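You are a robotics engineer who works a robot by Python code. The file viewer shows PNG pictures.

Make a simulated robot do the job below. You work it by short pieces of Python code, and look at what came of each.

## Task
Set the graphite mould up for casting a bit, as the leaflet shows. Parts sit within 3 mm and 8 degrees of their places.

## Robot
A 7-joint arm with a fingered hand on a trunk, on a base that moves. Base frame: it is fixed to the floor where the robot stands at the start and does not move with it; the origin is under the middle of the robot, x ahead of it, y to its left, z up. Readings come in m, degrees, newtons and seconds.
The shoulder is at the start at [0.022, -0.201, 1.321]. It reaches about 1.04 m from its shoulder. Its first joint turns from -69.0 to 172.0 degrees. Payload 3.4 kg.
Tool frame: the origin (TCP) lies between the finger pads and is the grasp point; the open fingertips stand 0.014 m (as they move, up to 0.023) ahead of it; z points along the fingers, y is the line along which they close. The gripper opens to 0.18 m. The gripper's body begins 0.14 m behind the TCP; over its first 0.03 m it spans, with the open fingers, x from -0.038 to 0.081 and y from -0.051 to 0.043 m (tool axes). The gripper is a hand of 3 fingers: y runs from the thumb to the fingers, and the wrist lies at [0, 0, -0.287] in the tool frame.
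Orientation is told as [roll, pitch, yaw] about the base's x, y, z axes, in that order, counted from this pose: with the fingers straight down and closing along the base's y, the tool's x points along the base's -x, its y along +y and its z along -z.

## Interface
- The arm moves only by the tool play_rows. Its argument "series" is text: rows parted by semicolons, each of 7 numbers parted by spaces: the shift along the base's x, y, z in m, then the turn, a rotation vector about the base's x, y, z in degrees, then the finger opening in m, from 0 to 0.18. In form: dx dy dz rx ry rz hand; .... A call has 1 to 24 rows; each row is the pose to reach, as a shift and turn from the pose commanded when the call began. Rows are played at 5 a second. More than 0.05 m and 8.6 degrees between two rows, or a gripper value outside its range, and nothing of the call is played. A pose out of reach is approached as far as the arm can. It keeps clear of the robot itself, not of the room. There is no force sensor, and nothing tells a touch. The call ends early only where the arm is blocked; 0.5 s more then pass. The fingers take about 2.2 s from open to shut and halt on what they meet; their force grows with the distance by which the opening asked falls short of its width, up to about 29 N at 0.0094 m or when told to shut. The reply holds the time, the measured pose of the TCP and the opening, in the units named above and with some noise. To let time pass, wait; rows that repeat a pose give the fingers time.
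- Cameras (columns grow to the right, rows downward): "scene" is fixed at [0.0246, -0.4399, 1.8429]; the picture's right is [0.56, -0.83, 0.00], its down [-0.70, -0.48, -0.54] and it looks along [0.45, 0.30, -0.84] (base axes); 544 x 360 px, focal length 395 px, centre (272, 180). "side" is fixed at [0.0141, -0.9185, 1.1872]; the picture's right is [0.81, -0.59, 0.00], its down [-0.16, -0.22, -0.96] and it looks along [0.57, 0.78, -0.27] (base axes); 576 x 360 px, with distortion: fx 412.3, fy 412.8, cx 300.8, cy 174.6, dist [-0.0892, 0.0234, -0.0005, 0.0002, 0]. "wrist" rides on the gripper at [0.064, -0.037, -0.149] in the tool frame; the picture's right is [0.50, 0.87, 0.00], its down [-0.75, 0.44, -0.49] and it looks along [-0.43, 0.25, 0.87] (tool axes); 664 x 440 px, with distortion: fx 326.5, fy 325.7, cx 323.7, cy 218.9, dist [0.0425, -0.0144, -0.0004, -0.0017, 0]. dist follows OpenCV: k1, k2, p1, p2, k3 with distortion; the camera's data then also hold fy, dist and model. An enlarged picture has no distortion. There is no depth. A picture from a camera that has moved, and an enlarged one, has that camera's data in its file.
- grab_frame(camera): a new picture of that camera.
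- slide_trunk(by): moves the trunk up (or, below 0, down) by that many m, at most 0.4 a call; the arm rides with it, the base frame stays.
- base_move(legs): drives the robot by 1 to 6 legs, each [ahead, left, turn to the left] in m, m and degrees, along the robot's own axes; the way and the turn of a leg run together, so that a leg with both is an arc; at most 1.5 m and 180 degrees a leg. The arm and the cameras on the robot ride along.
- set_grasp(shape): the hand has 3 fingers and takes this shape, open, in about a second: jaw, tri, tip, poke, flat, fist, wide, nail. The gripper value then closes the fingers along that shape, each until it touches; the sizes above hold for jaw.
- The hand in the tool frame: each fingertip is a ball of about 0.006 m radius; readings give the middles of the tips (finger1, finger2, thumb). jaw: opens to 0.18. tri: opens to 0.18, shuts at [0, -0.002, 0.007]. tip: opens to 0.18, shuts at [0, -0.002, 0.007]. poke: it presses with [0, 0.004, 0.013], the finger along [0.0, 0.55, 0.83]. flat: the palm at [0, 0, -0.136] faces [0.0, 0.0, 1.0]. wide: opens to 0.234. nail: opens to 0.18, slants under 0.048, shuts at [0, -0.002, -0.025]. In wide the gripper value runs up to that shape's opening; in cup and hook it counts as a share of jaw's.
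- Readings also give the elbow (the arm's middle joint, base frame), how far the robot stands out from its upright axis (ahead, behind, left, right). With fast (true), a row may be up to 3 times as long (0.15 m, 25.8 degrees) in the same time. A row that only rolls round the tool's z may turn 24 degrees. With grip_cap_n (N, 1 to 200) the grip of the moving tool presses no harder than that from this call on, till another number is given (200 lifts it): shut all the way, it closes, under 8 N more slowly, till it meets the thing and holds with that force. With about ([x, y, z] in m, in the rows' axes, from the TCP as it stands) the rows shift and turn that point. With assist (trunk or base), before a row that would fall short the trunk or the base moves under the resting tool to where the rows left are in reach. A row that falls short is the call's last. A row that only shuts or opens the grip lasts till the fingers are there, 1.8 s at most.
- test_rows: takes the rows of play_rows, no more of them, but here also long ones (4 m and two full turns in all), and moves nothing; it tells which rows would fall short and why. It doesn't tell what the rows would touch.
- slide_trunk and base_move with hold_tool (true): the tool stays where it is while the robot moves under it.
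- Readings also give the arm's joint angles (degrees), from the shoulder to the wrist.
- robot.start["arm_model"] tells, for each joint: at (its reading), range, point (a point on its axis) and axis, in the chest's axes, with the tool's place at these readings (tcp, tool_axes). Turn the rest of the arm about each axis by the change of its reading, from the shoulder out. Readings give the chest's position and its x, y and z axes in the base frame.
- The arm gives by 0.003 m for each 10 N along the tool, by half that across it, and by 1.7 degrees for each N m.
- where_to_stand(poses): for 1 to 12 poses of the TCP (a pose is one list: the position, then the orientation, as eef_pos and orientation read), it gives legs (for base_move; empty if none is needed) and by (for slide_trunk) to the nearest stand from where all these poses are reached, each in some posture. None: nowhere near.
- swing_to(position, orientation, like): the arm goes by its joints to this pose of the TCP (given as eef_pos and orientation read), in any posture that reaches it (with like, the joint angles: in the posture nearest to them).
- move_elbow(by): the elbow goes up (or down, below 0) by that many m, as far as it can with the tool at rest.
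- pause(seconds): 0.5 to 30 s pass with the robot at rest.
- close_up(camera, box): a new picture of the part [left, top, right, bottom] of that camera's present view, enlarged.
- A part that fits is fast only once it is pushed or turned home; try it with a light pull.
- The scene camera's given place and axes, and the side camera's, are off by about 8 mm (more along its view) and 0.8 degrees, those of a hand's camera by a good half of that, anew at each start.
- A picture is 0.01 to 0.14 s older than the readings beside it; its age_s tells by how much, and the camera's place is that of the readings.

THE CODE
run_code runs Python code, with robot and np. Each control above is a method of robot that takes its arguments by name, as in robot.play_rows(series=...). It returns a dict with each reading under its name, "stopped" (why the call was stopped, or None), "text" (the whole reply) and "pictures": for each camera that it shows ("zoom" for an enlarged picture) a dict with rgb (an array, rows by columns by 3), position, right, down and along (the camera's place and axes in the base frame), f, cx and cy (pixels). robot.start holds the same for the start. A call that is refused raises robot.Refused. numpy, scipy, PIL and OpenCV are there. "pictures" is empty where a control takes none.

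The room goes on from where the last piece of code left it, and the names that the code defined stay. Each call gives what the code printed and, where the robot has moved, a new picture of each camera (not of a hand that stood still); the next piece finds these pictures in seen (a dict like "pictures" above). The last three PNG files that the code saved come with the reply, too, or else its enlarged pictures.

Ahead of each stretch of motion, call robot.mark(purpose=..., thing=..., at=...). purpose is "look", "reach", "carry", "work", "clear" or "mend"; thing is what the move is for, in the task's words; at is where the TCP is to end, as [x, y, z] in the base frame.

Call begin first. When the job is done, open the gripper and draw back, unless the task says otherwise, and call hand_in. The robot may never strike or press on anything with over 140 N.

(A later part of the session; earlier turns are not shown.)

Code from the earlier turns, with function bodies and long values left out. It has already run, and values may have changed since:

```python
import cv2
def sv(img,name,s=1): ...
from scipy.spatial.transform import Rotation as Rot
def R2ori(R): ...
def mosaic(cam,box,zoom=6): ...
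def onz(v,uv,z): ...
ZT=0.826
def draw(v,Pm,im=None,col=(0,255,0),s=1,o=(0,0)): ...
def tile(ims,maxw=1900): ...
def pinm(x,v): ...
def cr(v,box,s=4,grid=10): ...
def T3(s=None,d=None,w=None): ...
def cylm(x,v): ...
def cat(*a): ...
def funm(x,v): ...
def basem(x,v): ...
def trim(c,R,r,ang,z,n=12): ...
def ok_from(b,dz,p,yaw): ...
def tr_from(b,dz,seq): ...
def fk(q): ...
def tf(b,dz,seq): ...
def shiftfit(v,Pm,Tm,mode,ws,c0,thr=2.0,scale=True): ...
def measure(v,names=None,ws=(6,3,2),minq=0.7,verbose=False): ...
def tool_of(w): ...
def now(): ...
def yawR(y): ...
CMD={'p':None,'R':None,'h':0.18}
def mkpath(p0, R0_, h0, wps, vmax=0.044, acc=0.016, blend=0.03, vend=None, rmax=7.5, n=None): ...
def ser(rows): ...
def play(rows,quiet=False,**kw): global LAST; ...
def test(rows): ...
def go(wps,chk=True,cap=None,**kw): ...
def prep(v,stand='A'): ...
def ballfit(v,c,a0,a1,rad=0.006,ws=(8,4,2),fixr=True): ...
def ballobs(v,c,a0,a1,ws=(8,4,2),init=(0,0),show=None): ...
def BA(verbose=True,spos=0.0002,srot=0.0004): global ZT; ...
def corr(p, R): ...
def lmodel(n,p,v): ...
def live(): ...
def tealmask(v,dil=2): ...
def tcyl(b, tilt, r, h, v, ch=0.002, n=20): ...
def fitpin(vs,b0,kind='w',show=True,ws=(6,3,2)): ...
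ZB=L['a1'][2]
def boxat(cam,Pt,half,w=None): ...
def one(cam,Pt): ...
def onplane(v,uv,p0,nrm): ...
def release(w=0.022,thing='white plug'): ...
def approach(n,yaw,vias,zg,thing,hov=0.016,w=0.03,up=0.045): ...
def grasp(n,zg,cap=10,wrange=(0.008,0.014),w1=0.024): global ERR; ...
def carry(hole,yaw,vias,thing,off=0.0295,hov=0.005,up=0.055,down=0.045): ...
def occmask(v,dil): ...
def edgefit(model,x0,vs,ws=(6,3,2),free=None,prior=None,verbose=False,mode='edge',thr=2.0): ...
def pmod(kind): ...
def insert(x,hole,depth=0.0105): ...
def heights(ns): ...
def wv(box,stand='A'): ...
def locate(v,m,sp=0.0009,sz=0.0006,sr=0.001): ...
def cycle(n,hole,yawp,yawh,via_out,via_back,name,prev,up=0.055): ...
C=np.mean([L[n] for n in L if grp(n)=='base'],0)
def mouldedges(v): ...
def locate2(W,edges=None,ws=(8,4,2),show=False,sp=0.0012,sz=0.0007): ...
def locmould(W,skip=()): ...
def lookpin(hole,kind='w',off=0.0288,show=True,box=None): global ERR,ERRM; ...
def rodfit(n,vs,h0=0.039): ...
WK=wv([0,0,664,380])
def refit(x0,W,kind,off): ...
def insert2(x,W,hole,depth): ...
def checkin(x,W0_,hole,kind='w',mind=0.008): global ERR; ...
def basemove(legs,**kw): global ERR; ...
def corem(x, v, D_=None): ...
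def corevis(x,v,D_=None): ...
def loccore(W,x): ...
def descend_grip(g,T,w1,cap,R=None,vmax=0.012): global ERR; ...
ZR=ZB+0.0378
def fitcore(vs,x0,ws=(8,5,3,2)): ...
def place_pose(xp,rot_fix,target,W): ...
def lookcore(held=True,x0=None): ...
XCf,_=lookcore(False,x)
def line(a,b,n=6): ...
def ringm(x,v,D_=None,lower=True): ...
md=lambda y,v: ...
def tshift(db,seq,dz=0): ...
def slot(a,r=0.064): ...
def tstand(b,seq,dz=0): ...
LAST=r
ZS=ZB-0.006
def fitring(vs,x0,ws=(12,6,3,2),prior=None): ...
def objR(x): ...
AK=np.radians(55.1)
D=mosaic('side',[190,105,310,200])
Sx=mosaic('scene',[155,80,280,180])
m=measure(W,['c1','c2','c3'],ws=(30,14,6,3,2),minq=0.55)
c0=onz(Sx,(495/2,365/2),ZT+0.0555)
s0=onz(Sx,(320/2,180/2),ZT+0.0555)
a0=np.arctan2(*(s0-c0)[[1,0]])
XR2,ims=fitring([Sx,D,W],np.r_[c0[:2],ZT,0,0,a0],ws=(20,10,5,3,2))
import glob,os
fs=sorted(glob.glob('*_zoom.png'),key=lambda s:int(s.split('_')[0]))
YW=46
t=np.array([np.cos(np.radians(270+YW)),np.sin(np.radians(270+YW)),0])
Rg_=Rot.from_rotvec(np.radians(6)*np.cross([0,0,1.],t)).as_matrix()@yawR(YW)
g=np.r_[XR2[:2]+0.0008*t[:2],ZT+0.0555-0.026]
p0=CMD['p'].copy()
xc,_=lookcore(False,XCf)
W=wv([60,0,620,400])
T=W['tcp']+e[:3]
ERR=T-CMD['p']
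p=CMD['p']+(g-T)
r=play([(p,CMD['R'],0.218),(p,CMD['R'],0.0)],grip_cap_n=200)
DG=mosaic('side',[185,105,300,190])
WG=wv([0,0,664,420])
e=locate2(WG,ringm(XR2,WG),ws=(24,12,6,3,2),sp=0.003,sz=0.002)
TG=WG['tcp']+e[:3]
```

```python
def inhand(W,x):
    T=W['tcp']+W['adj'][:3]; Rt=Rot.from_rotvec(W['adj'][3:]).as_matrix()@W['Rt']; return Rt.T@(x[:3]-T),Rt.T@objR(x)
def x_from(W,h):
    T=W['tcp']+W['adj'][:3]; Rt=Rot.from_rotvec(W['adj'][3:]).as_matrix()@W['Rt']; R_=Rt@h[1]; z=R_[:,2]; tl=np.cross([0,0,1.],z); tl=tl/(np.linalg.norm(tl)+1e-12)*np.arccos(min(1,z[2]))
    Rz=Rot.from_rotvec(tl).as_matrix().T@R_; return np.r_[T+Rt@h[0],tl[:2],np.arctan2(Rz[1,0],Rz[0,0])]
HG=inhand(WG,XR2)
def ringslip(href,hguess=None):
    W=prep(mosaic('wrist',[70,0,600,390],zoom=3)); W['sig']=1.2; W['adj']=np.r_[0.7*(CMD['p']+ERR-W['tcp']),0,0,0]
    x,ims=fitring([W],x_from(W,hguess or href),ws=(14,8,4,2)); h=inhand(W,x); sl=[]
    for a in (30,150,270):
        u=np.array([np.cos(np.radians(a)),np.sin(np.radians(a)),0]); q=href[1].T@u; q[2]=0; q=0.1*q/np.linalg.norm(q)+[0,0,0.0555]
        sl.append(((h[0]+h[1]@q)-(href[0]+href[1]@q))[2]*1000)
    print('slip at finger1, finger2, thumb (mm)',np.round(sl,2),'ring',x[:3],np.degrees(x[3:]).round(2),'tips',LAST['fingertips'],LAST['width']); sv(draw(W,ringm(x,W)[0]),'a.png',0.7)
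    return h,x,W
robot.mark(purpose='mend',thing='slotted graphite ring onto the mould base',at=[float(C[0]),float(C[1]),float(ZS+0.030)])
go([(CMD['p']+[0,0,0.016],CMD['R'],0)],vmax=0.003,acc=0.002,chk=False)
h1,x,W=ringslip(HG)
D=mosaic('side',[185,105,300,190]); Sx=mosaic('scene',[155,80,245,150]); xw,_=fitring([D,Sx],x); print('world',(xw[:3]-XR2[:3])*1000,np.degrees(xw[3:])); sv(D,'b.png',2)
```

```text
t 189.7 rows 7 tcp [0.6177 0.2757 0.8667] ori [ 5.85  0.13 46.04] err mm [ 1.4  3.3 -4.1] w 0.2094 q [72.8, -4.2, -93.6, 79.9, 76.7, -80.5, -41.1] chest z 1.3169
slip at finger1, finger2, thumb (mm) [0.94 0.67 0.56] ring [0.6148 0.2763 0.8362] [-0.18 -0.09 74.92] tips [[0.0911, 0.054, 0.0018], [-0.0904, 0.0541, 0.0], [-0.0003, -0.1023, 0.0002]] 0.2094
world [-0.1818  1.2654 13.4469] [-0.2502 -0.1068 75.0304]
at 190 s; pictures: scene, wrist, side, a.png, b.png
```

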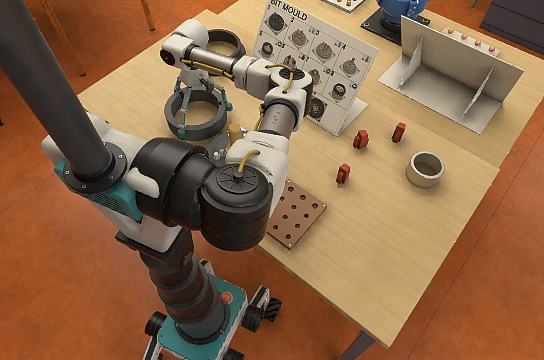

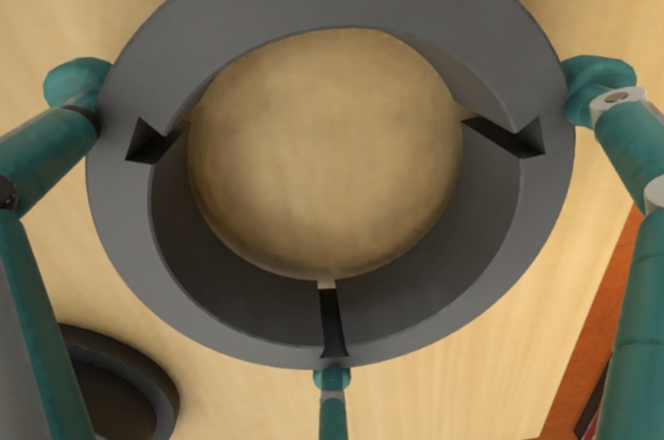

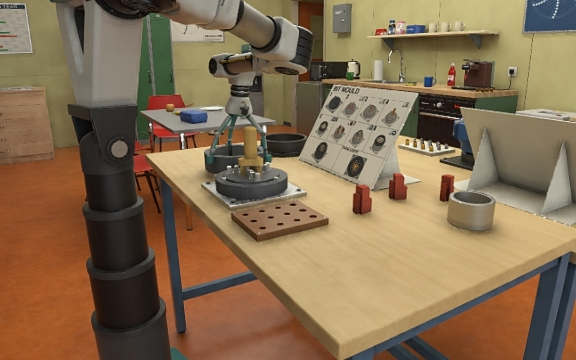

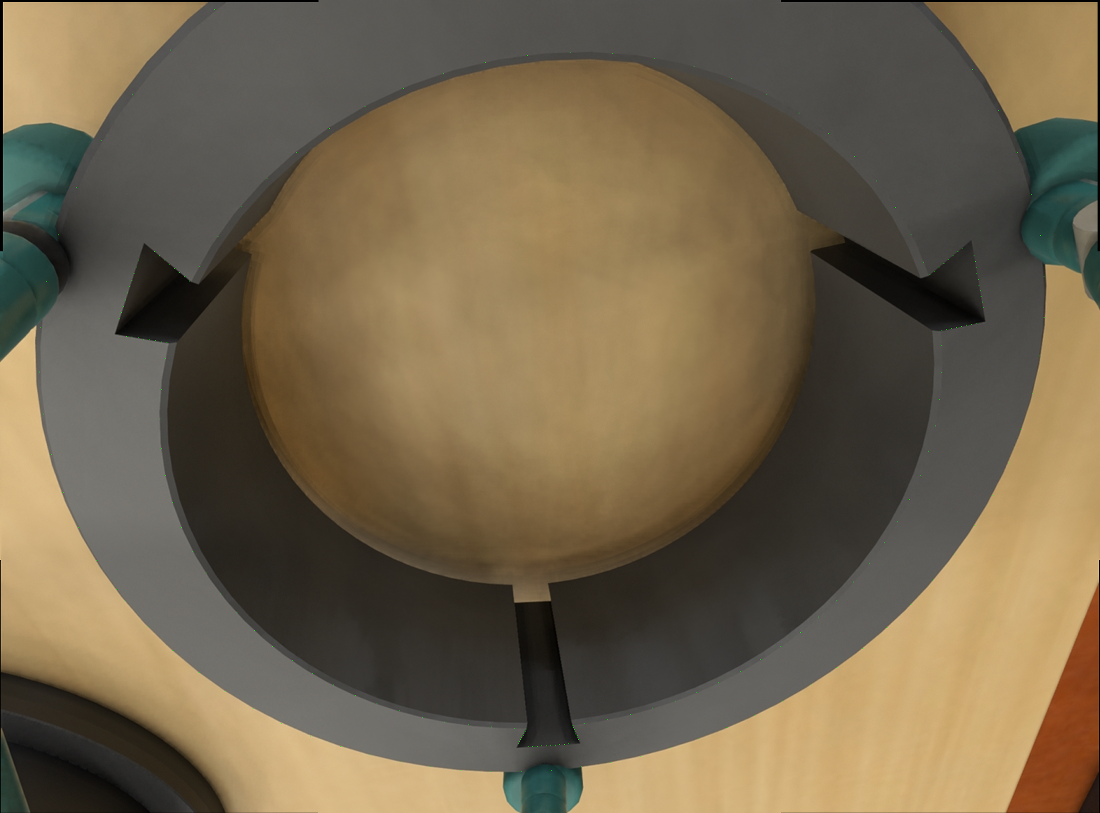

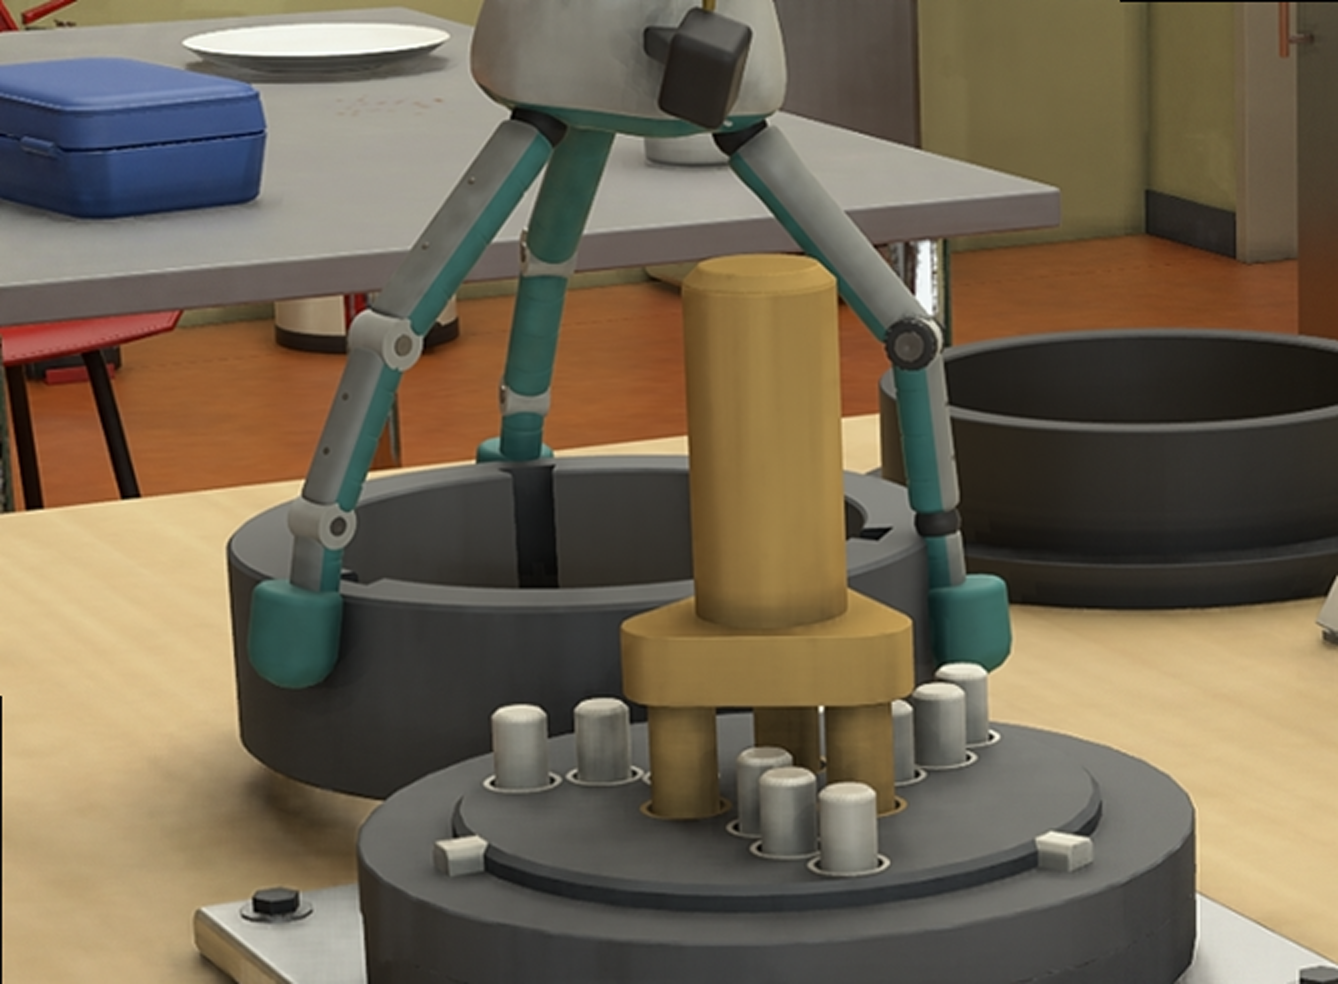

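```python
ERR=ERR+[0,0.001,-0.0015]
go([(CMD['p']+[0,0,0.032],CMD['R'],0)],vmax=0.012,acc=0.005,chk=False)
h2,x,W=ringslip(HG,h1)
```

```text
t 191.0 rows 5 tcp [0.6172 0.2756 0.8978] ori [ 5.87  0.27 46.07] err mm [ 0.9  3.2 -5.1] w 0.2094 q [75.1, -3.8, -91.7, 82.0, 78.6, -82.9, -40.0] chest z 1.3172
slip at finger1, finger2, thumb (mm) [1.05 0.75 0.56] ring [0.6147 0.2769 0.8668] [-0.29 -0.   74.95] tips [[0.0911, 0.054, 0.0018], [-0.0904, 0.0541, 0.0], [-0.0003, -0.1023, 0.0002]] 0.2094
at 191 s; pictures: scene, wrist, side, a.png
```

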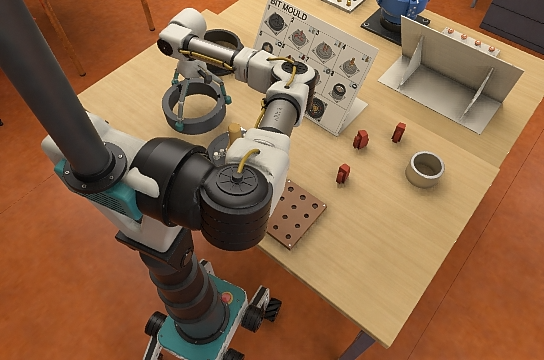

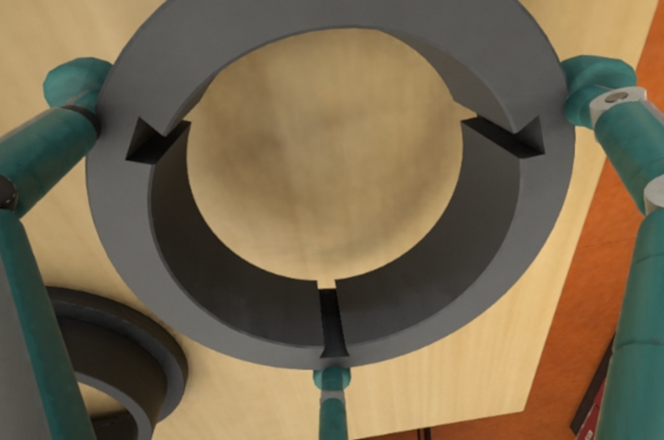

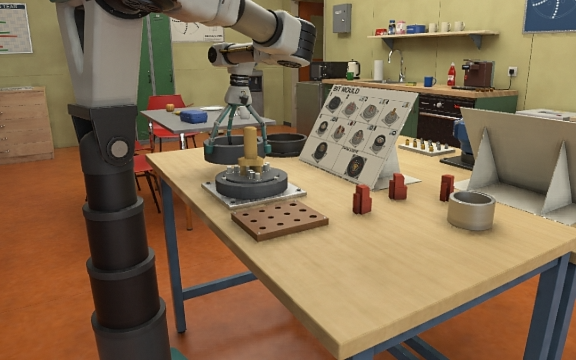

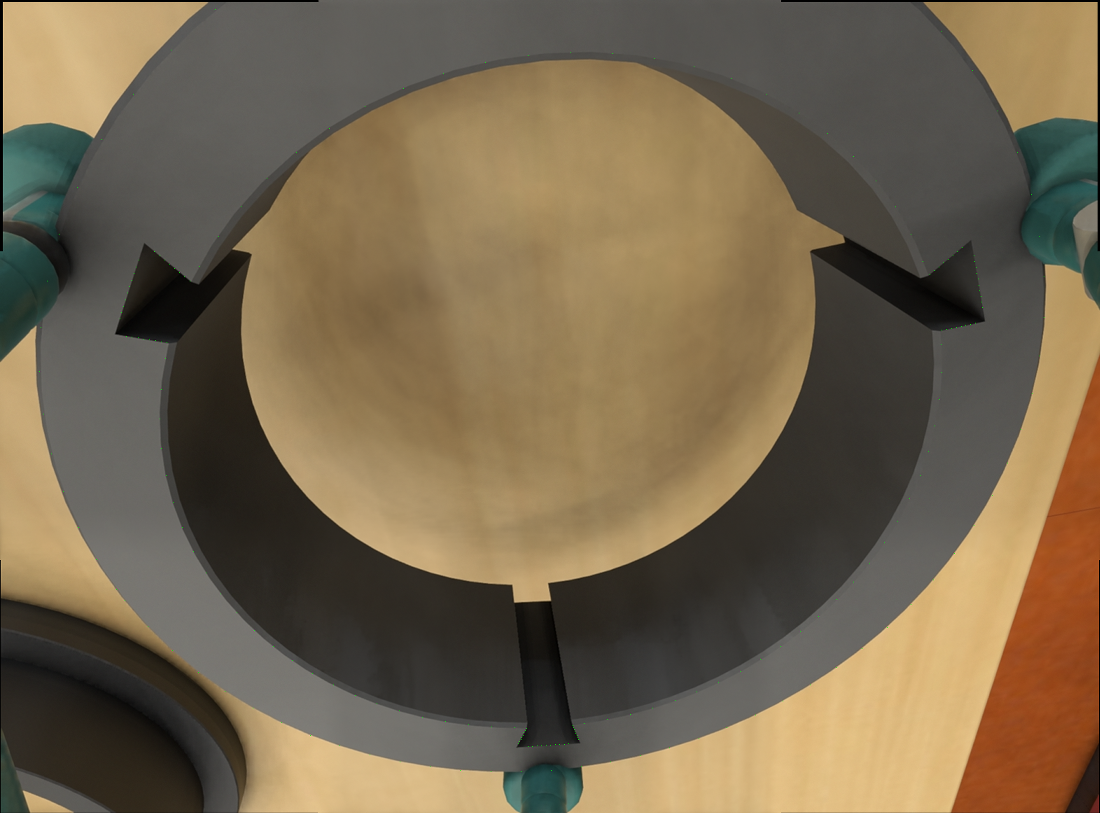

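```python
T=W['tcp']+W['adj'][:3]
Q=Rot.from_euler('z',AK).as_matrix()@objR(x).T; Rn=Q@CMD['R']; off=Q@(T-x[:3]); print(off,R2ori(Rn))
ERRM=np.array([-0.0005,0.003,-0.005]); ERR=ERRM.copy(); p0=CMD['p'].copy()
top=np.r_[C[:2],1.018]+off-ERRM
go([((p0[0]-0.008,p0[1]-0.02,top[2]-0.05),None,0),((p0[0]-0.018,p0[1]-0.055,top[2]),Rn,0)],vmax=0.013,acc=0.004,blend=0.025,rmax=2.0)
h3,x,W=ringslip(HG,h2)
```

```text
[ 0.001  -0.002   0.0309] [ 6.2019 -0.2057 26.1463]
t 194.6 rows 16 tcp [0.6007 0.2195 1.0494] ori [ 6.11 -0.15 25.92] err mm [ 2.5  2.1 -4.4] w 0.2095 q [84.6, 6.5, -81.2, 102.5, 86.8, -93.3, -10.7] chest z 1.3179
slip at finger1, finger2, thumb (mm) [1.39 1.2  0.36] ring [0.5978 0.2223 1.018 ] [-0.1  -0.24 54.78] tips [[0.0913, 0.0542, 0.0016], [-0.0904, 0.0541, 0.0], [-0.0003, -0.1023, 0.0002]] 0.2095
at 195 s; pictures: scene, wrist, side, a.png
```

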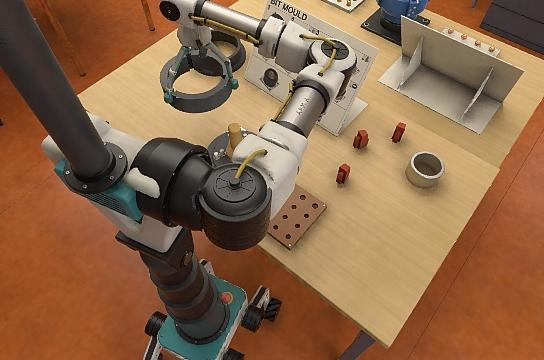

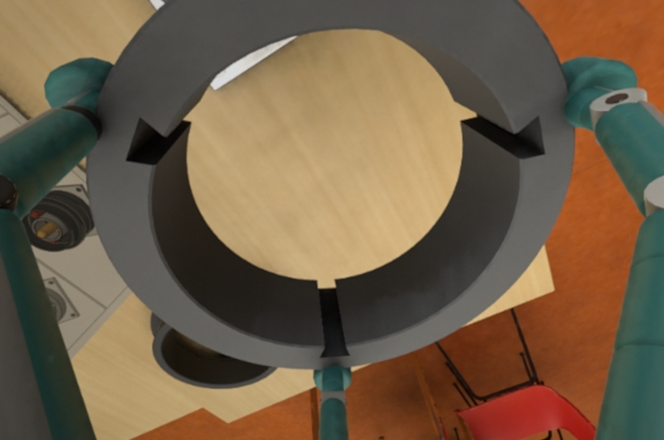

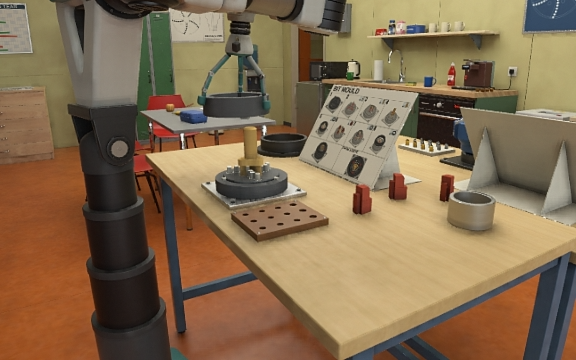

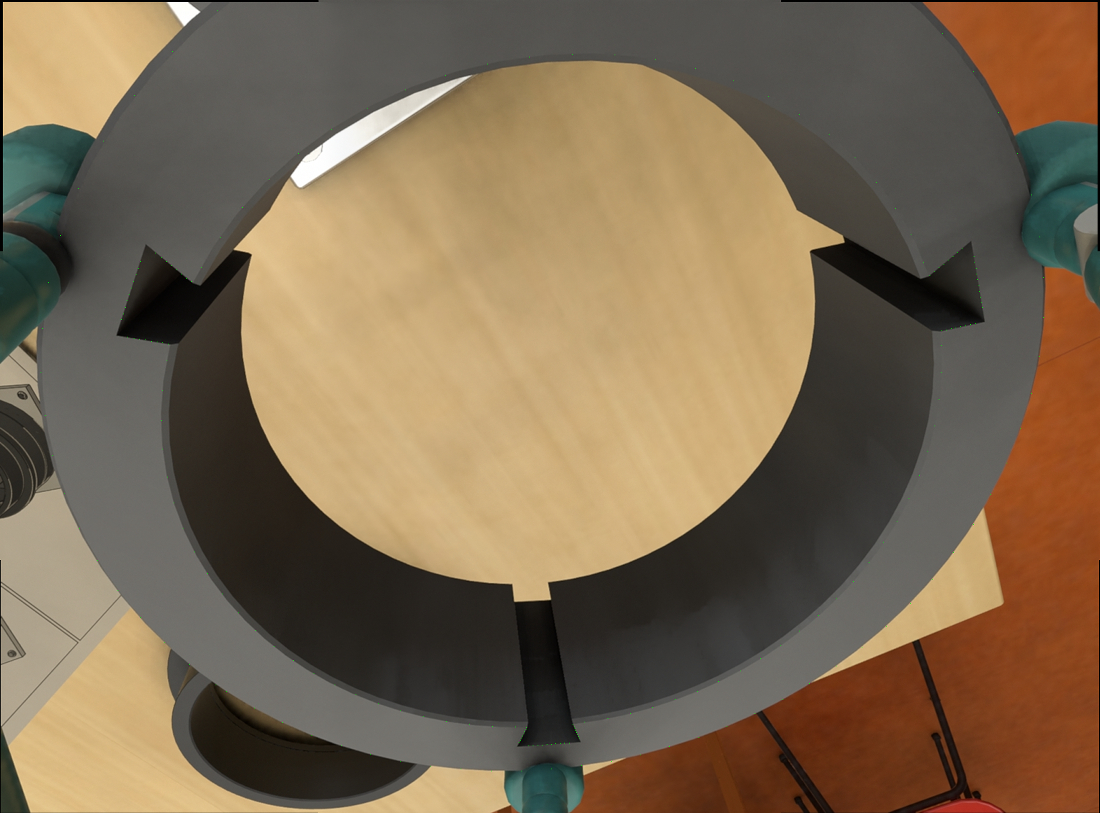

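```python
ERRM=np.array([0.0,0.0025,-0.0045]); ERR=ERRM.copy(); top=np.r_[C[:2],1.018]+off-ERRM
go([(top+[0.005,0.02,0],Rn,0),(top+[0,0,-0.012],Rn,0)],vmax=0.013,acc=0.004,blend=0.012)
h4,x,W=ringslip(HG,h3); assert LAST['width']>0.2 and np.linalg.norm(h4[0]-h3[0])<0.002
hv=np.r_[C[:2],ZB+0.007]+off-ERRM
go([(hv,Rn,0)],vmax=0.013,acc=0.004,vend=0.003)
W=wv([70,0,600,390]); D=mosaic('side',[200,125,305,200]); Sx=mosaic('scene',[190,100,285,190])
sv(W,'a.png',0.4); sv(D,'b.png',2); sv(Sx,'c.png',2)
```

```text
t 198.6 rows 17 tcp [0.5545 0.0543 1.0364] ori [ 6.17 -0.09 26.17] err mm [ 1.8  3.9 -5. ] w 0.2095 q [81.1, 30.8, -79.7, 132.0, 88.0, -93.6, -5.7] chest z 1.3202
slip at finger1, finger2, thumb (mm) [1.71 1.82 0.46] ring [0.5522 0.0554 1.0054] [-0.24 -0.15 55.1 ] tips [[0.0913, 0.0542, 0.0016], [-0.0892, 0.0542, 0.0009], [-0.0003, -0.1023, 0.0002]] 0.2095
t 201.7 rows 14 tcp [0.5541 0.0529 0.9114] ori [ 6.09 -0.12 26.04] err mm [ 1.4  2.5 -4.3] w 0.2094 q [69.9, 31.1, -90.4, 128.2, 70.2, -86.4, -9.2] chest z 1.3181
at 202 s; pictures: scene, wrist, side, a.png, b.png, c.png
```

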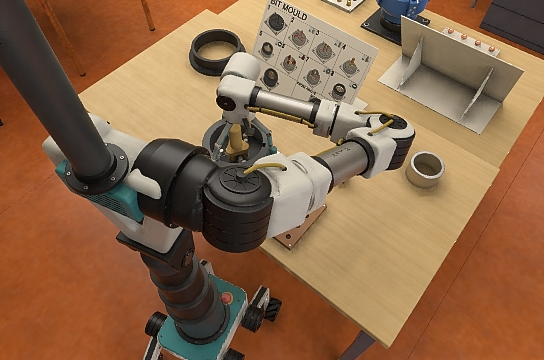

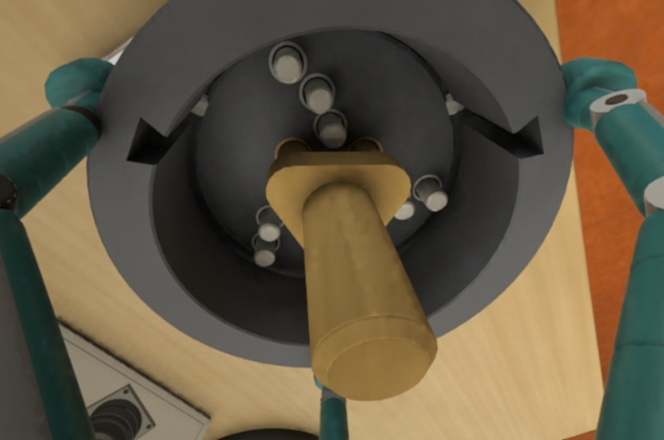

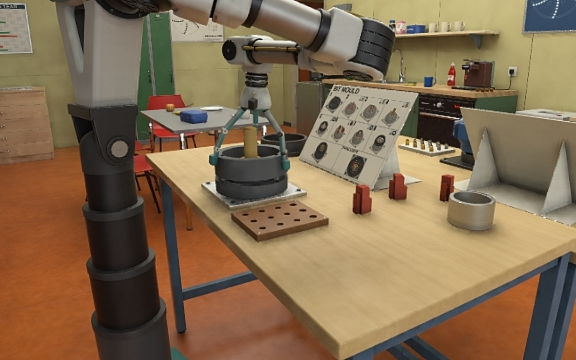

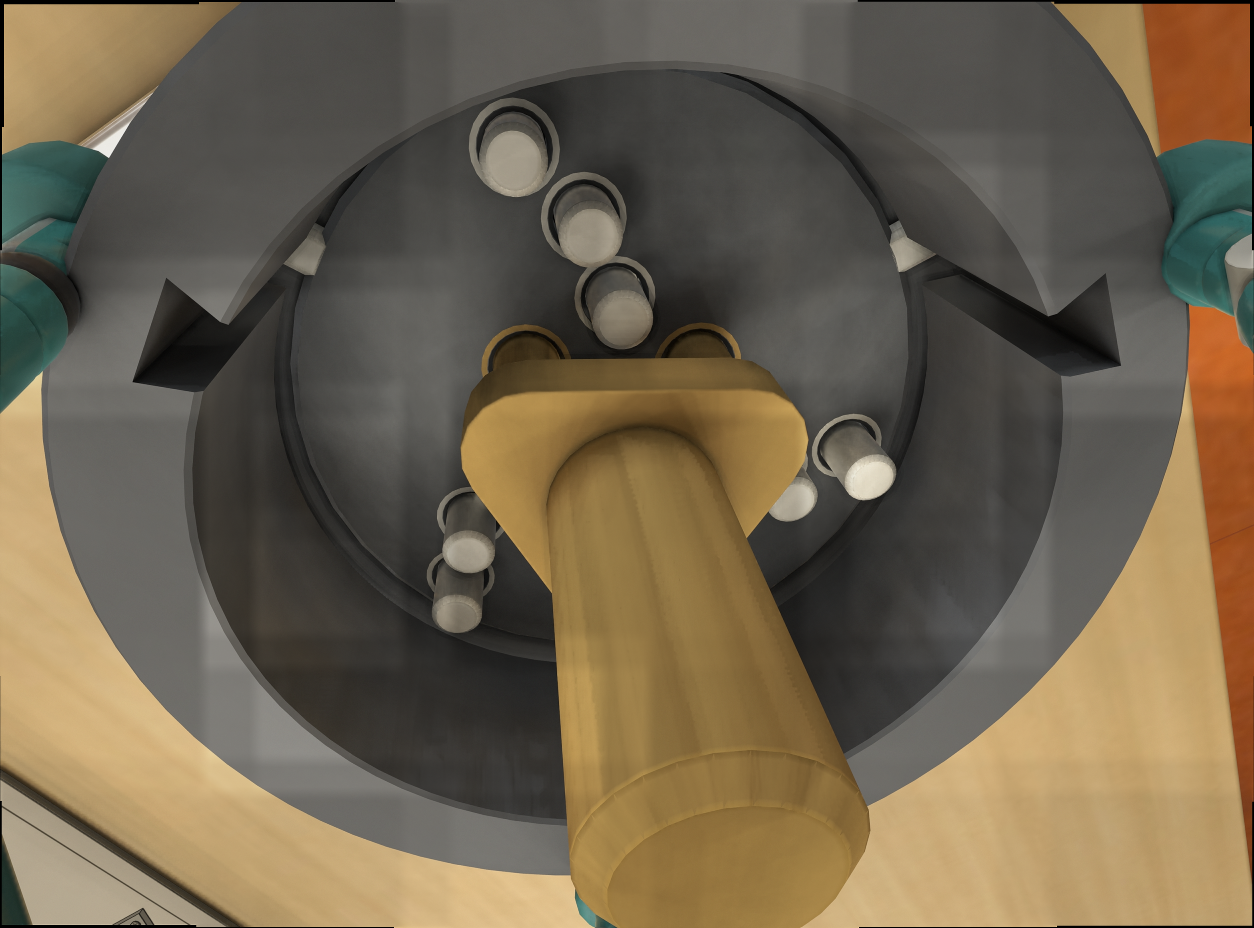

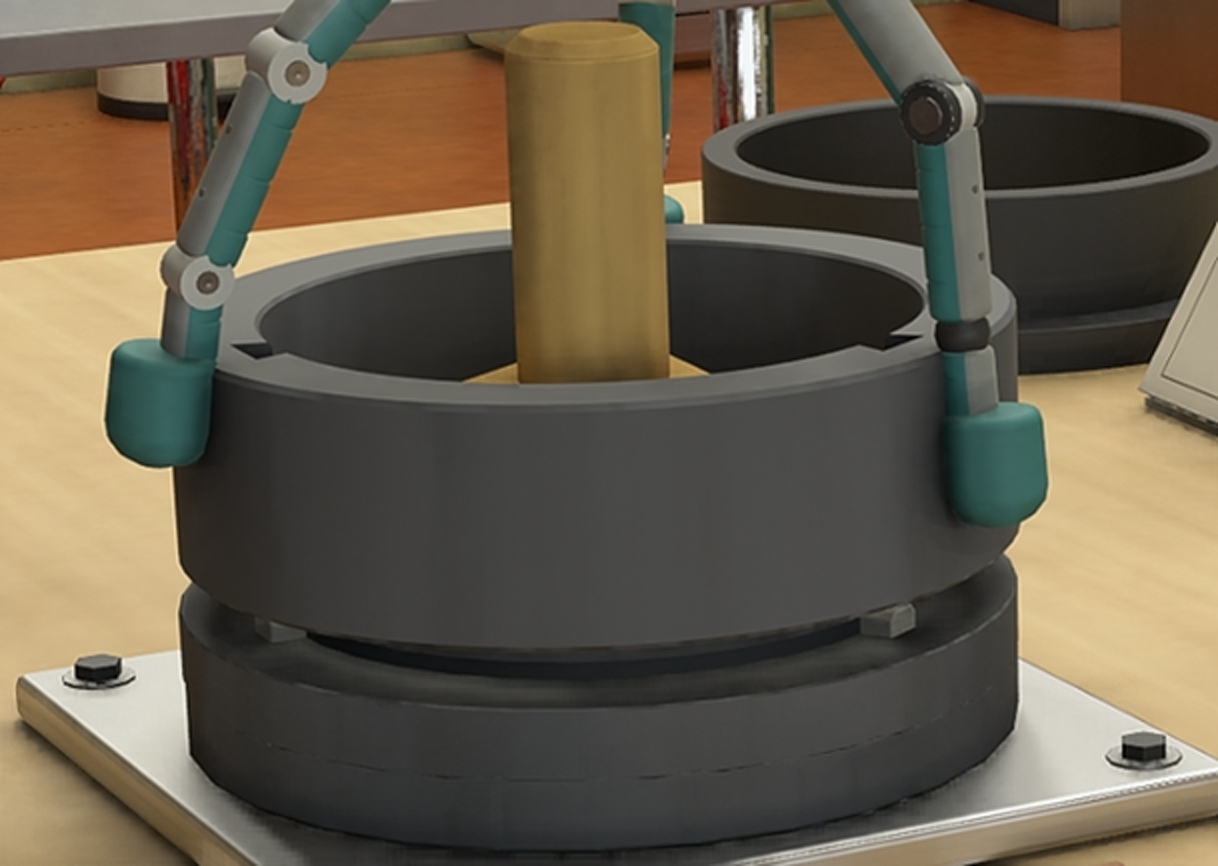

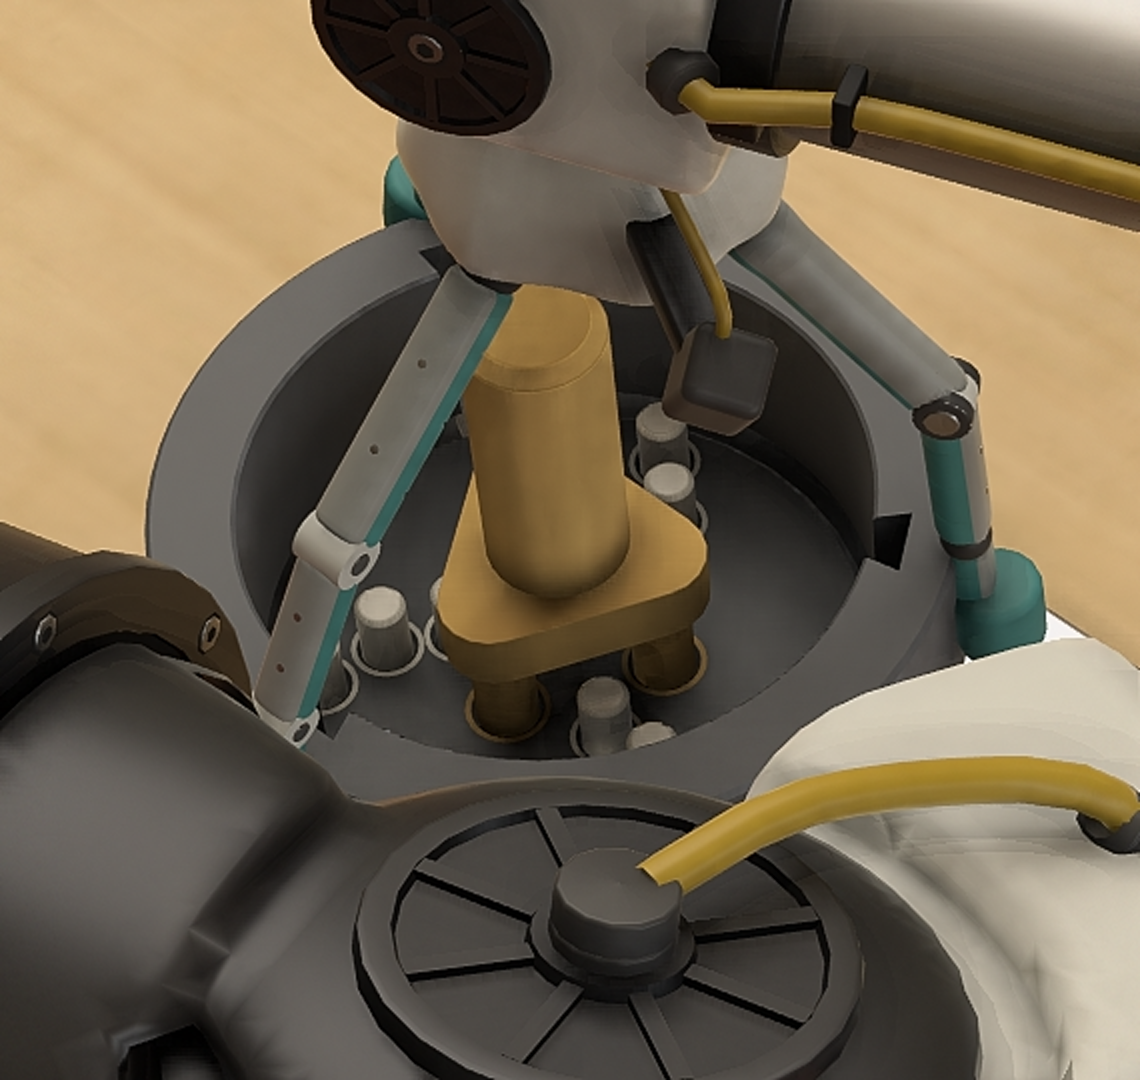

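```python
def locate3(W,edges,ws=(8,4,2),sp=0.0012,sz=0.0008,sr=0.002):
    Pm,Tm=edges; tealmask(W,6); e0=W['adj'].copy(); o=W['tcp']+e0[:3]
    def md(y,v):
        Qi=Rot.from_rotvec(y[3:]).as_matrix().T; return (Pm-o-y[:3])@Qi.T+o,Tm@Qi.T
    y=edgefit(md,np.zeros(6),[W],ws=ws,prior=lambda y:y/np.array([sp,sp,sz,sr,sr,sr]),thr=1.0)
    W['adj']=e0+y; return W['adj']
m=measure(W,['c1','c2','c3','b3'],ws=(14,6,3,2),minq=0.5); print(m.keys()); locate(W,m); e=locate3(W,mouldedges(W),ws=(3,2)); T=W['tcp']+e[:3]; print(e[:3]*1000,np.degrees(e[3:]))
x,ims=fitring([W],x_from(W,h4)); print('wrist',(x[:3]-[C[0],C[1],ZB])*1000,np.degrees(x[3:]))
x2,ims=fitring([D,Sx],x,ws=(3,2)); print('fixed',(x2[:3]-[C[0],C[1],ZB])*1000,np.degrees(x2[3:]))
x,ims=fitring([W,D,Sx],x,ws=(3,2)); print('all',(x[:3]-[C[0],C[1],ZB])*1000,np.degrees(x[3:]))
sv(tile(ims[1:]),'a.png')
```

```text
dict_keys(['c1', 'c2', 'c3', 'b3'])
[-0.7282 -0.2591 -0.1821] [0.0563 0.0088 0.0486]
wrist [ 0.6754 -0.4108  6.1666] [-0.4264 -0.2128 54.9253]
fixed [ 0.8814 -0.4495  6.446 ] [-0.5301 -0.1688 54.9604]
all [ 0.6364 -0.5001  6.3021] [-0.5299 -0.1641 54.9121]
at 202 s; pictures: a.png
```

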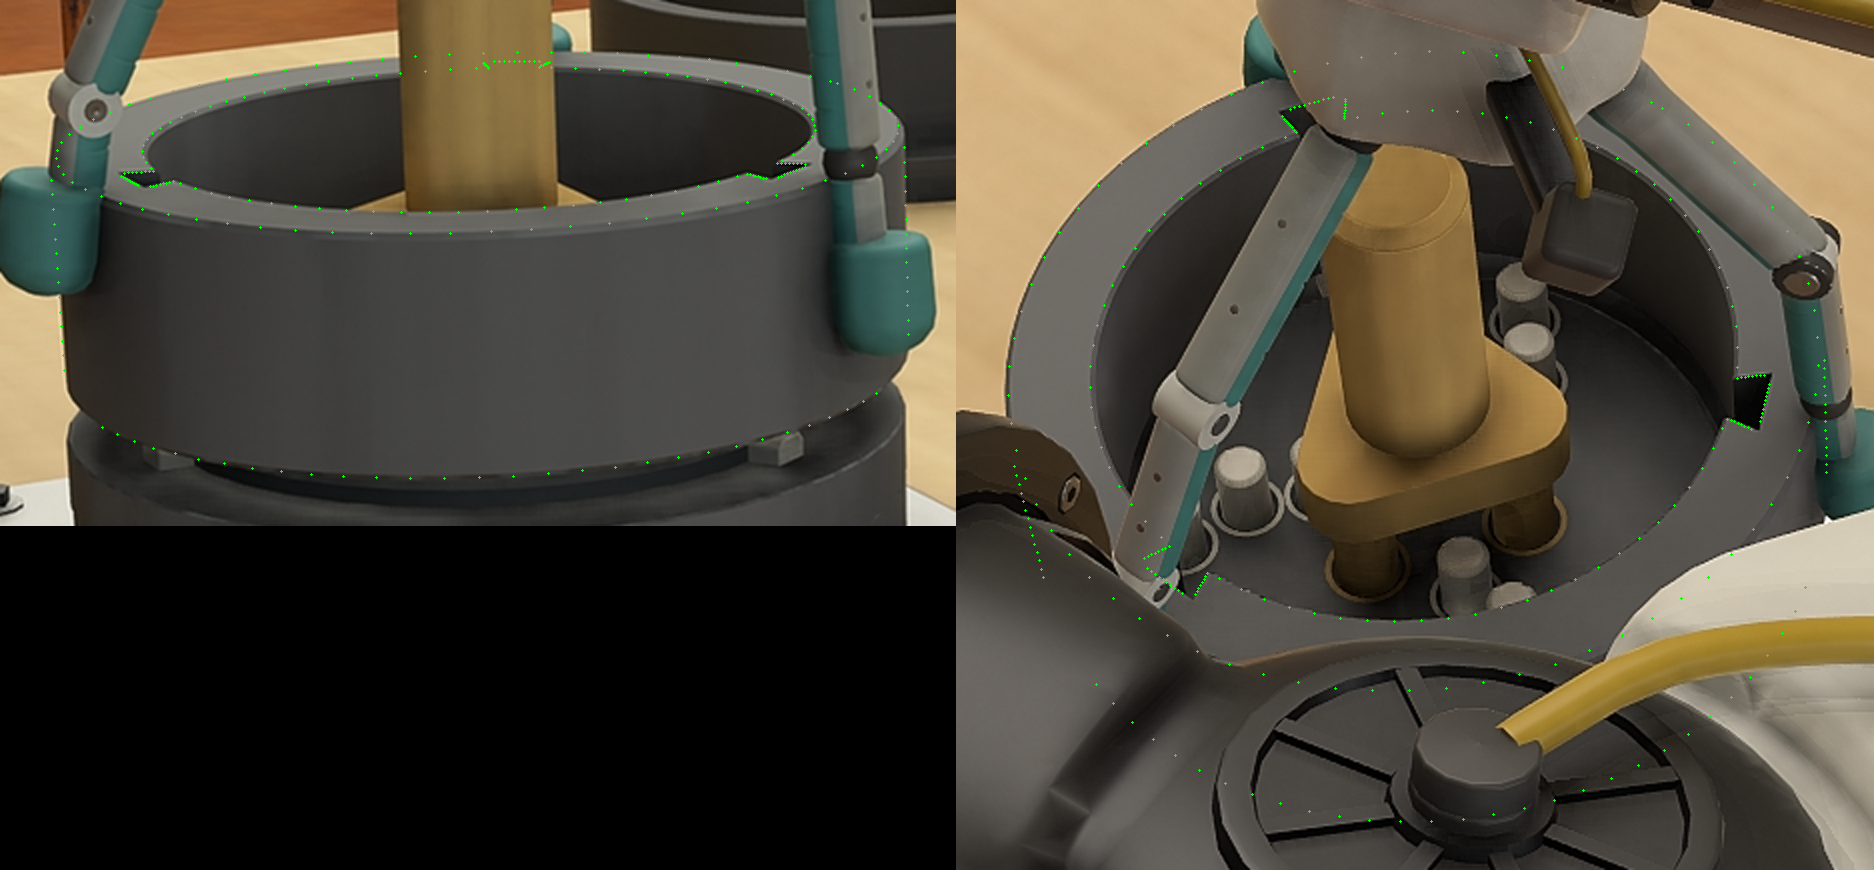

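```python
robot.mark(purpose='carry',thing='slotted graphite ring onto the mould base',at=[float(C[0]),float(C[1]),float(ZS+0.031)])
Q=Rot.from_euler('z',AK).as_matrix()@objR(x).T
pc,Rn=place_pose(x[:3],Q,[C[0],C[1],ZS],W)
go([(pc+[0,0,0.008],Rn,0),(pc-[0,0,0.0015],Rn,0)],vmax=0.003,acc=0.002,blend=0.001,chk=False,rmax=0.5)
def lookring(x0):
    D=mosaic('side',[200,125,305,200]); Sx=mosaic('scene',[190,100,285,190]); x,ims=fitring([D,Sx],x0,ws=(6,3,2))
    print((x[:3]-[C[0],C[1],ZS])*1000,np.degrees(x[3:])); sv(D,'b.png',2); return x
XRf=lookring(np.r_[C[:2],ZS,0,0,AK])
```

```text
t 203.1 rows 6 tcp [0.5533 0.0537 0.8989] ori [ 6.72 -0.21 26.13] err mm [ 1.1  3.  -3. ] w 0.2094 q [68.6, 31.5, -91.1, 127.7, 68.4, -85.1, -10.0] chest z 1.3181
[ 0.2189 -0.5384  0.2911] [ 0.0239 -0.0142 55.0484]
at 203 s; pictures: scene, wrist, side, b.png
```

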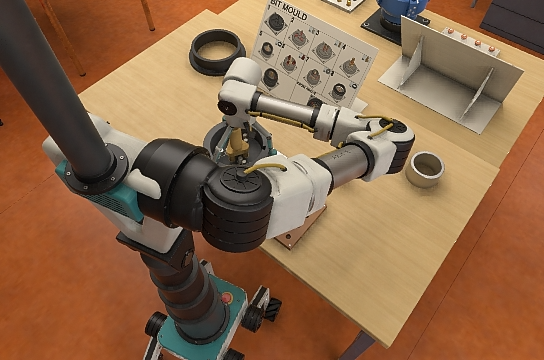

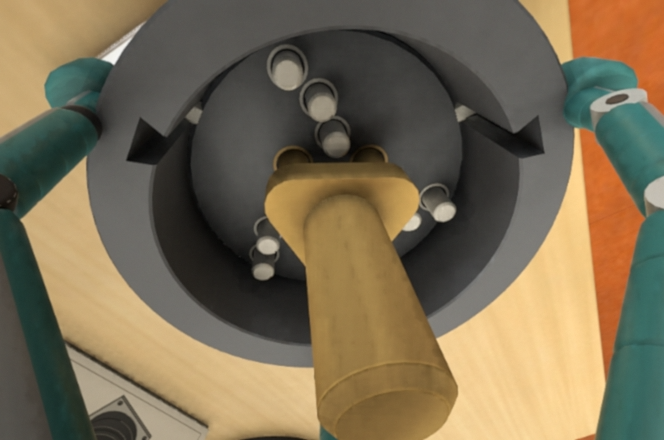

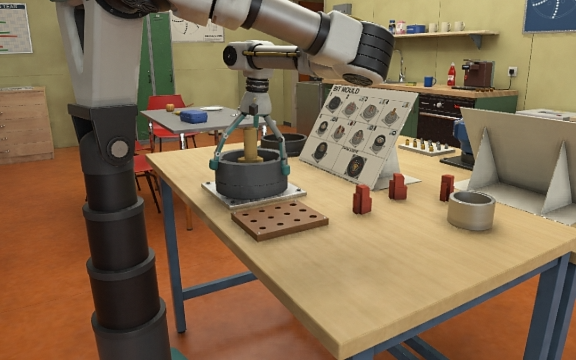

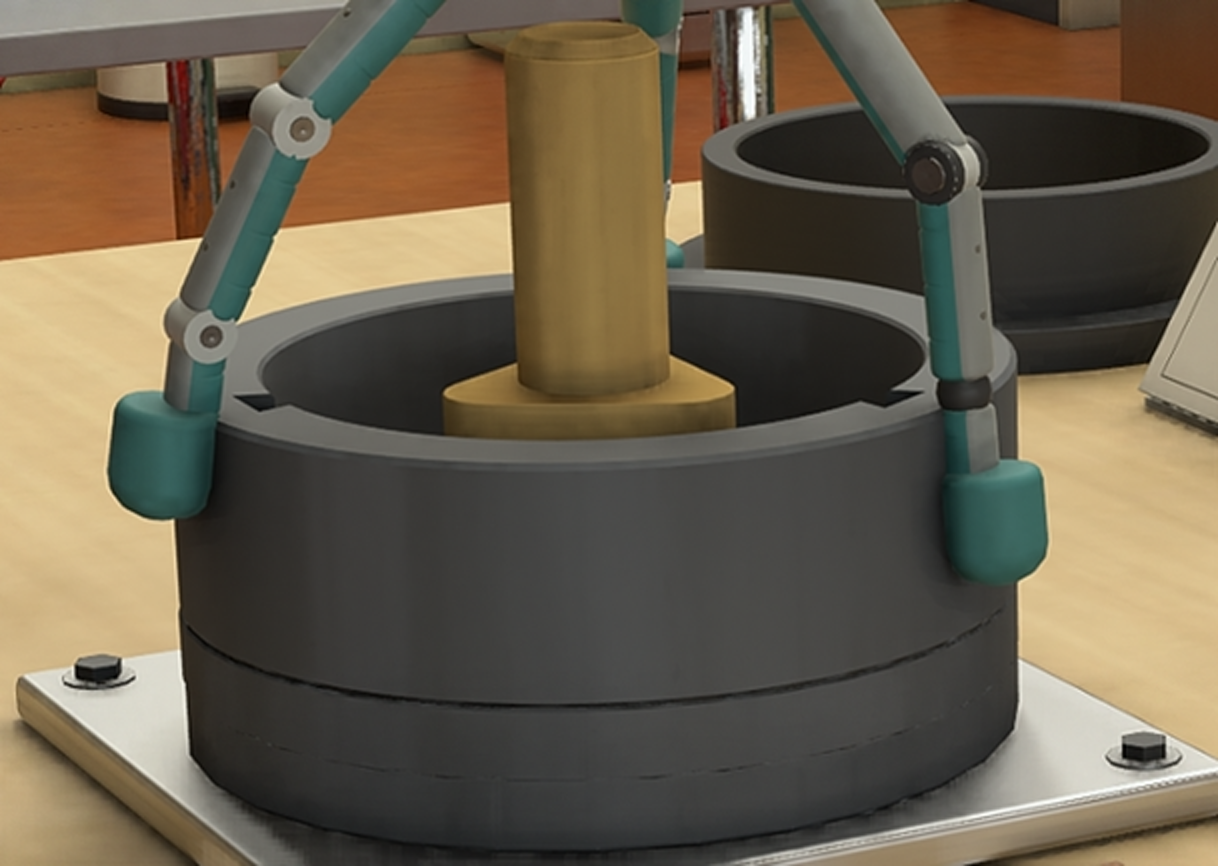

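```python
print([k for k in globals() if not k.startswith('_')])
for n in ['S0','D0','W0','W1','WK','WF']:
    v=globals()[n]; print(n,v['rgb'].shape,v['cam'],{k:(np.round(x,4) if not callable(x) and not isinstance(x,(dict,str)) else '') for k,x in v.items() if k in('f','cx','cy','adj','tcp','position')})
sv(cv2.resize(WK['rgb'],None,fx=1400/WK['rgb'].shape[1],fy=1400/WK['rgb'].shape[1],interpolation=cv2.INTER_AREA),'a.png')
sv(robot.grab_frame(camera='scene')['pictures']['scene'],'b.png',2)
sv(robot.grab_frame(camera='side')['pictures']['side'],'c.png',2)
```

```text
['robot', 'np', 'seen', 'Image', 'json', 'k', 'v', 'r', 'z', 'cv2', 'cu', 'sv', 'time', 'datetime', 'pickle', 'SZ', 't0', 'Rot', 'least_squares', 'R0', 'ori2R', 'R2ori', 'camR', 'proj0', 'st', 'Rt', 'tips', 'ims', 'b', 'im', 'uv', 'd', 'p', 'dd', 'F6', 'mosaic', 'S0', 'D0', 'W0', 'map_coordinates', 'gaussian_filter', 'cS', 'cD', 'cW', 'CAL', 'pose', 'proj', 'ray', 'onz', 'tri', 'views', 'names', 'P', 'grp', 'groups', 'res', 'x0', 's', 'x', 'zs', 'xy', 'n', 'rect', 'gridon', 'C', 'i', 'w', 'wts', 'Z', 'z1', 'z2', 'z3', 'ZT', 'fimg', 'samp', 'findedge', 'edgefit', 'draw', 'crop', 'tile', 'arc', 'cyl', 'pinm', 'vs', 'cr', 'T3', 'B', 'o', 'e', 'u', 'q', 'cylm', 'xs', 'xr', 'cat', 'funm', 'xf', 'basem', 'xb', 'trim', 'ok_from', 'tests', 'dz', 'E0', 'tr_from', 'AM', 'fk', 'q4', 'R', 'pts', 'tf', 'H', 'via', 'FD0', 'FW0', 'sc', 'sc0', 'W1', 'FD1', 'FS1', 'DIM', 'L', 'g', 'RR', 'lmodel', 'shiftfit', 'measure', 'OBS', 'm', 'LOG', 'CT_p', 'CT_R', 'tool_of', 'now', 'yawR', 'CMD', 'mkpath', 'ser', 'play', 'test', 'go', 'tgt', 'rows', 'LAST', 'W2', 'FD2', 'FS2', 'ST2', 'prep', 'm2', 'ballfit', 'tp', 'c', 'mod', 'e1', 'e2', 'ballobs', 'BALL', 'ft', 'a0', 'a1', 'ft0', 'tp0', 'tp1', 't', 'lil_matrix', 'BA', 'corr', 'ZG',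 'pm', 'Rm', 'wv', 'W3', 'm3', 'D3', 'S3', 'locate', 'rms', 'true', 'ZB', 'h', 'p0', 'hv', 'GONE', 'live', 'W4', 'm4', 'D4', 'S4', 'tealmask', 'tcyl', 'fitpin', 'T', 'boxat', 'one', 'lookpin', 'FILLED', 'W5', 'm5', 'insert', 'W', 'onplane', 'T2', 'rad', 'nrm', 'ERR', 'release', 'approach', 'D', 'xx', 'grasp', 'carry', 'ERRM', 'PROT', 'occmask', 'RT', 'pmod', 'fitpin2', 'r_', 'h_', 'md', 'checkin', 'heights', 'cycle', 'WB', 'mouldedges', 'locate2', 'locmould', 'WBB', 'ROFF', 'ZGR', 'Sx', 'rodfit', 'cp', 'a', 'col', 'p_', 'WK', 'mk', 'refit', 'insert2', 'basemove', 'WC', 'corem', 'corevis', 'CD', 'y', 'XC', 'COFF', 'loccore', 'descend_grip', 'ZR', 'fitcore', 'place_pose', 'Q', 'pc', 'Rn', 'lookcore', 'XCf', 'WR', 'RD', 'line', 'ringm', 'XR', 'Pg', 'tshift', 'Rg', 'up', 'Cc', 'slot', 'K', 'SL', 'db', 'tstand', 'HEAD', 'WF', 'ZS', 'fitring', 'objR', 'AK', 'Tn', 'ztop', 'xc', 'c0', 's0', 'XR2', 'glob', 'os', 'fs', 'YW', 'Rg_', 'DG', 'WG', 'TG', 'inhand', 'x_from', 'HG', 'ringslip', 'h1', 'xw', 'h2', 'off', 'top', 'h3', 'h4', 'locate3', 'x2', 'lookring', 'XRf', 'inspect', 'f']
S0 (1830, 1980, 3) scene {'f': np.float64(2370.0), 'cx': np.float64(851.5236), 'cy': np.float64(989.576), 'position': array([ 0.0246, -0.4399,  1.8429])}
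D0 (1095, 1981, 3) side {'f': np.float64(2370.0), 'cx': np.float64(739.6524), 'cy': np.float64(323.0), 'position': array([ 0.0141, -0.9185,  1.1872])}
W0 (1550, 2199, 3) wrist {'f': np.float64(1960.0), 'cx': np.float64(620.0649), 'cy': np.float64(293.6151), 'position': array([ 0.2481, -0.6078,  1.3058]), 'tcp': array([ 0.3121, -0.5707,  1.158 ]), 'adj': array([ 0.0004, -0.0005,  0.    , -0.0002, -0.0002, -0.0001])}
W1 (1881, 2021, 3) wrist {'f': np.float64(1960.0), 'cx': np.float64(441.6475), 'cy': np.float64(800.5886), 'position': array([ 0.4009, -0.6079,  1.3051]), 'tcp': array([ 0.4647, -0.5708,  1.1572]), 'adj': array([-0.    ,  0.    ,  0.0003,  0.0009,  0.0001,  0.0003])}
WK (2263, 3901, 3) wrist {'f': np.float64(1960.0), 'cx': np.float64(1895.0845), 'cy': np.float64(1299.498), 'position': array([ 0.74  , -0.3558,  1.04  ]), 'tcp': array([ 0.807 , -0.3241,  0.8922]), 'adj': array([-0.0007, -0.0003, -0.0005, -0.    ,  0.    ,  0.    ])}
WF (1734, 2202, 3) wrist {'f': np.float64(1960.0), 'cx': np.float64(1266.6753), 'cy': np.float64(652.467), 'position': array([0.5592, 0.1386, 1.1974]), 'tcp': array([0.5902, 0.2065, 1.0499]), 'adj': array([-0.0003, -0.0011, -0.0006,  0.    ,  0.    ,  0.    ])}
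at 203 s; pictures: a.png, b.png, c.png
```

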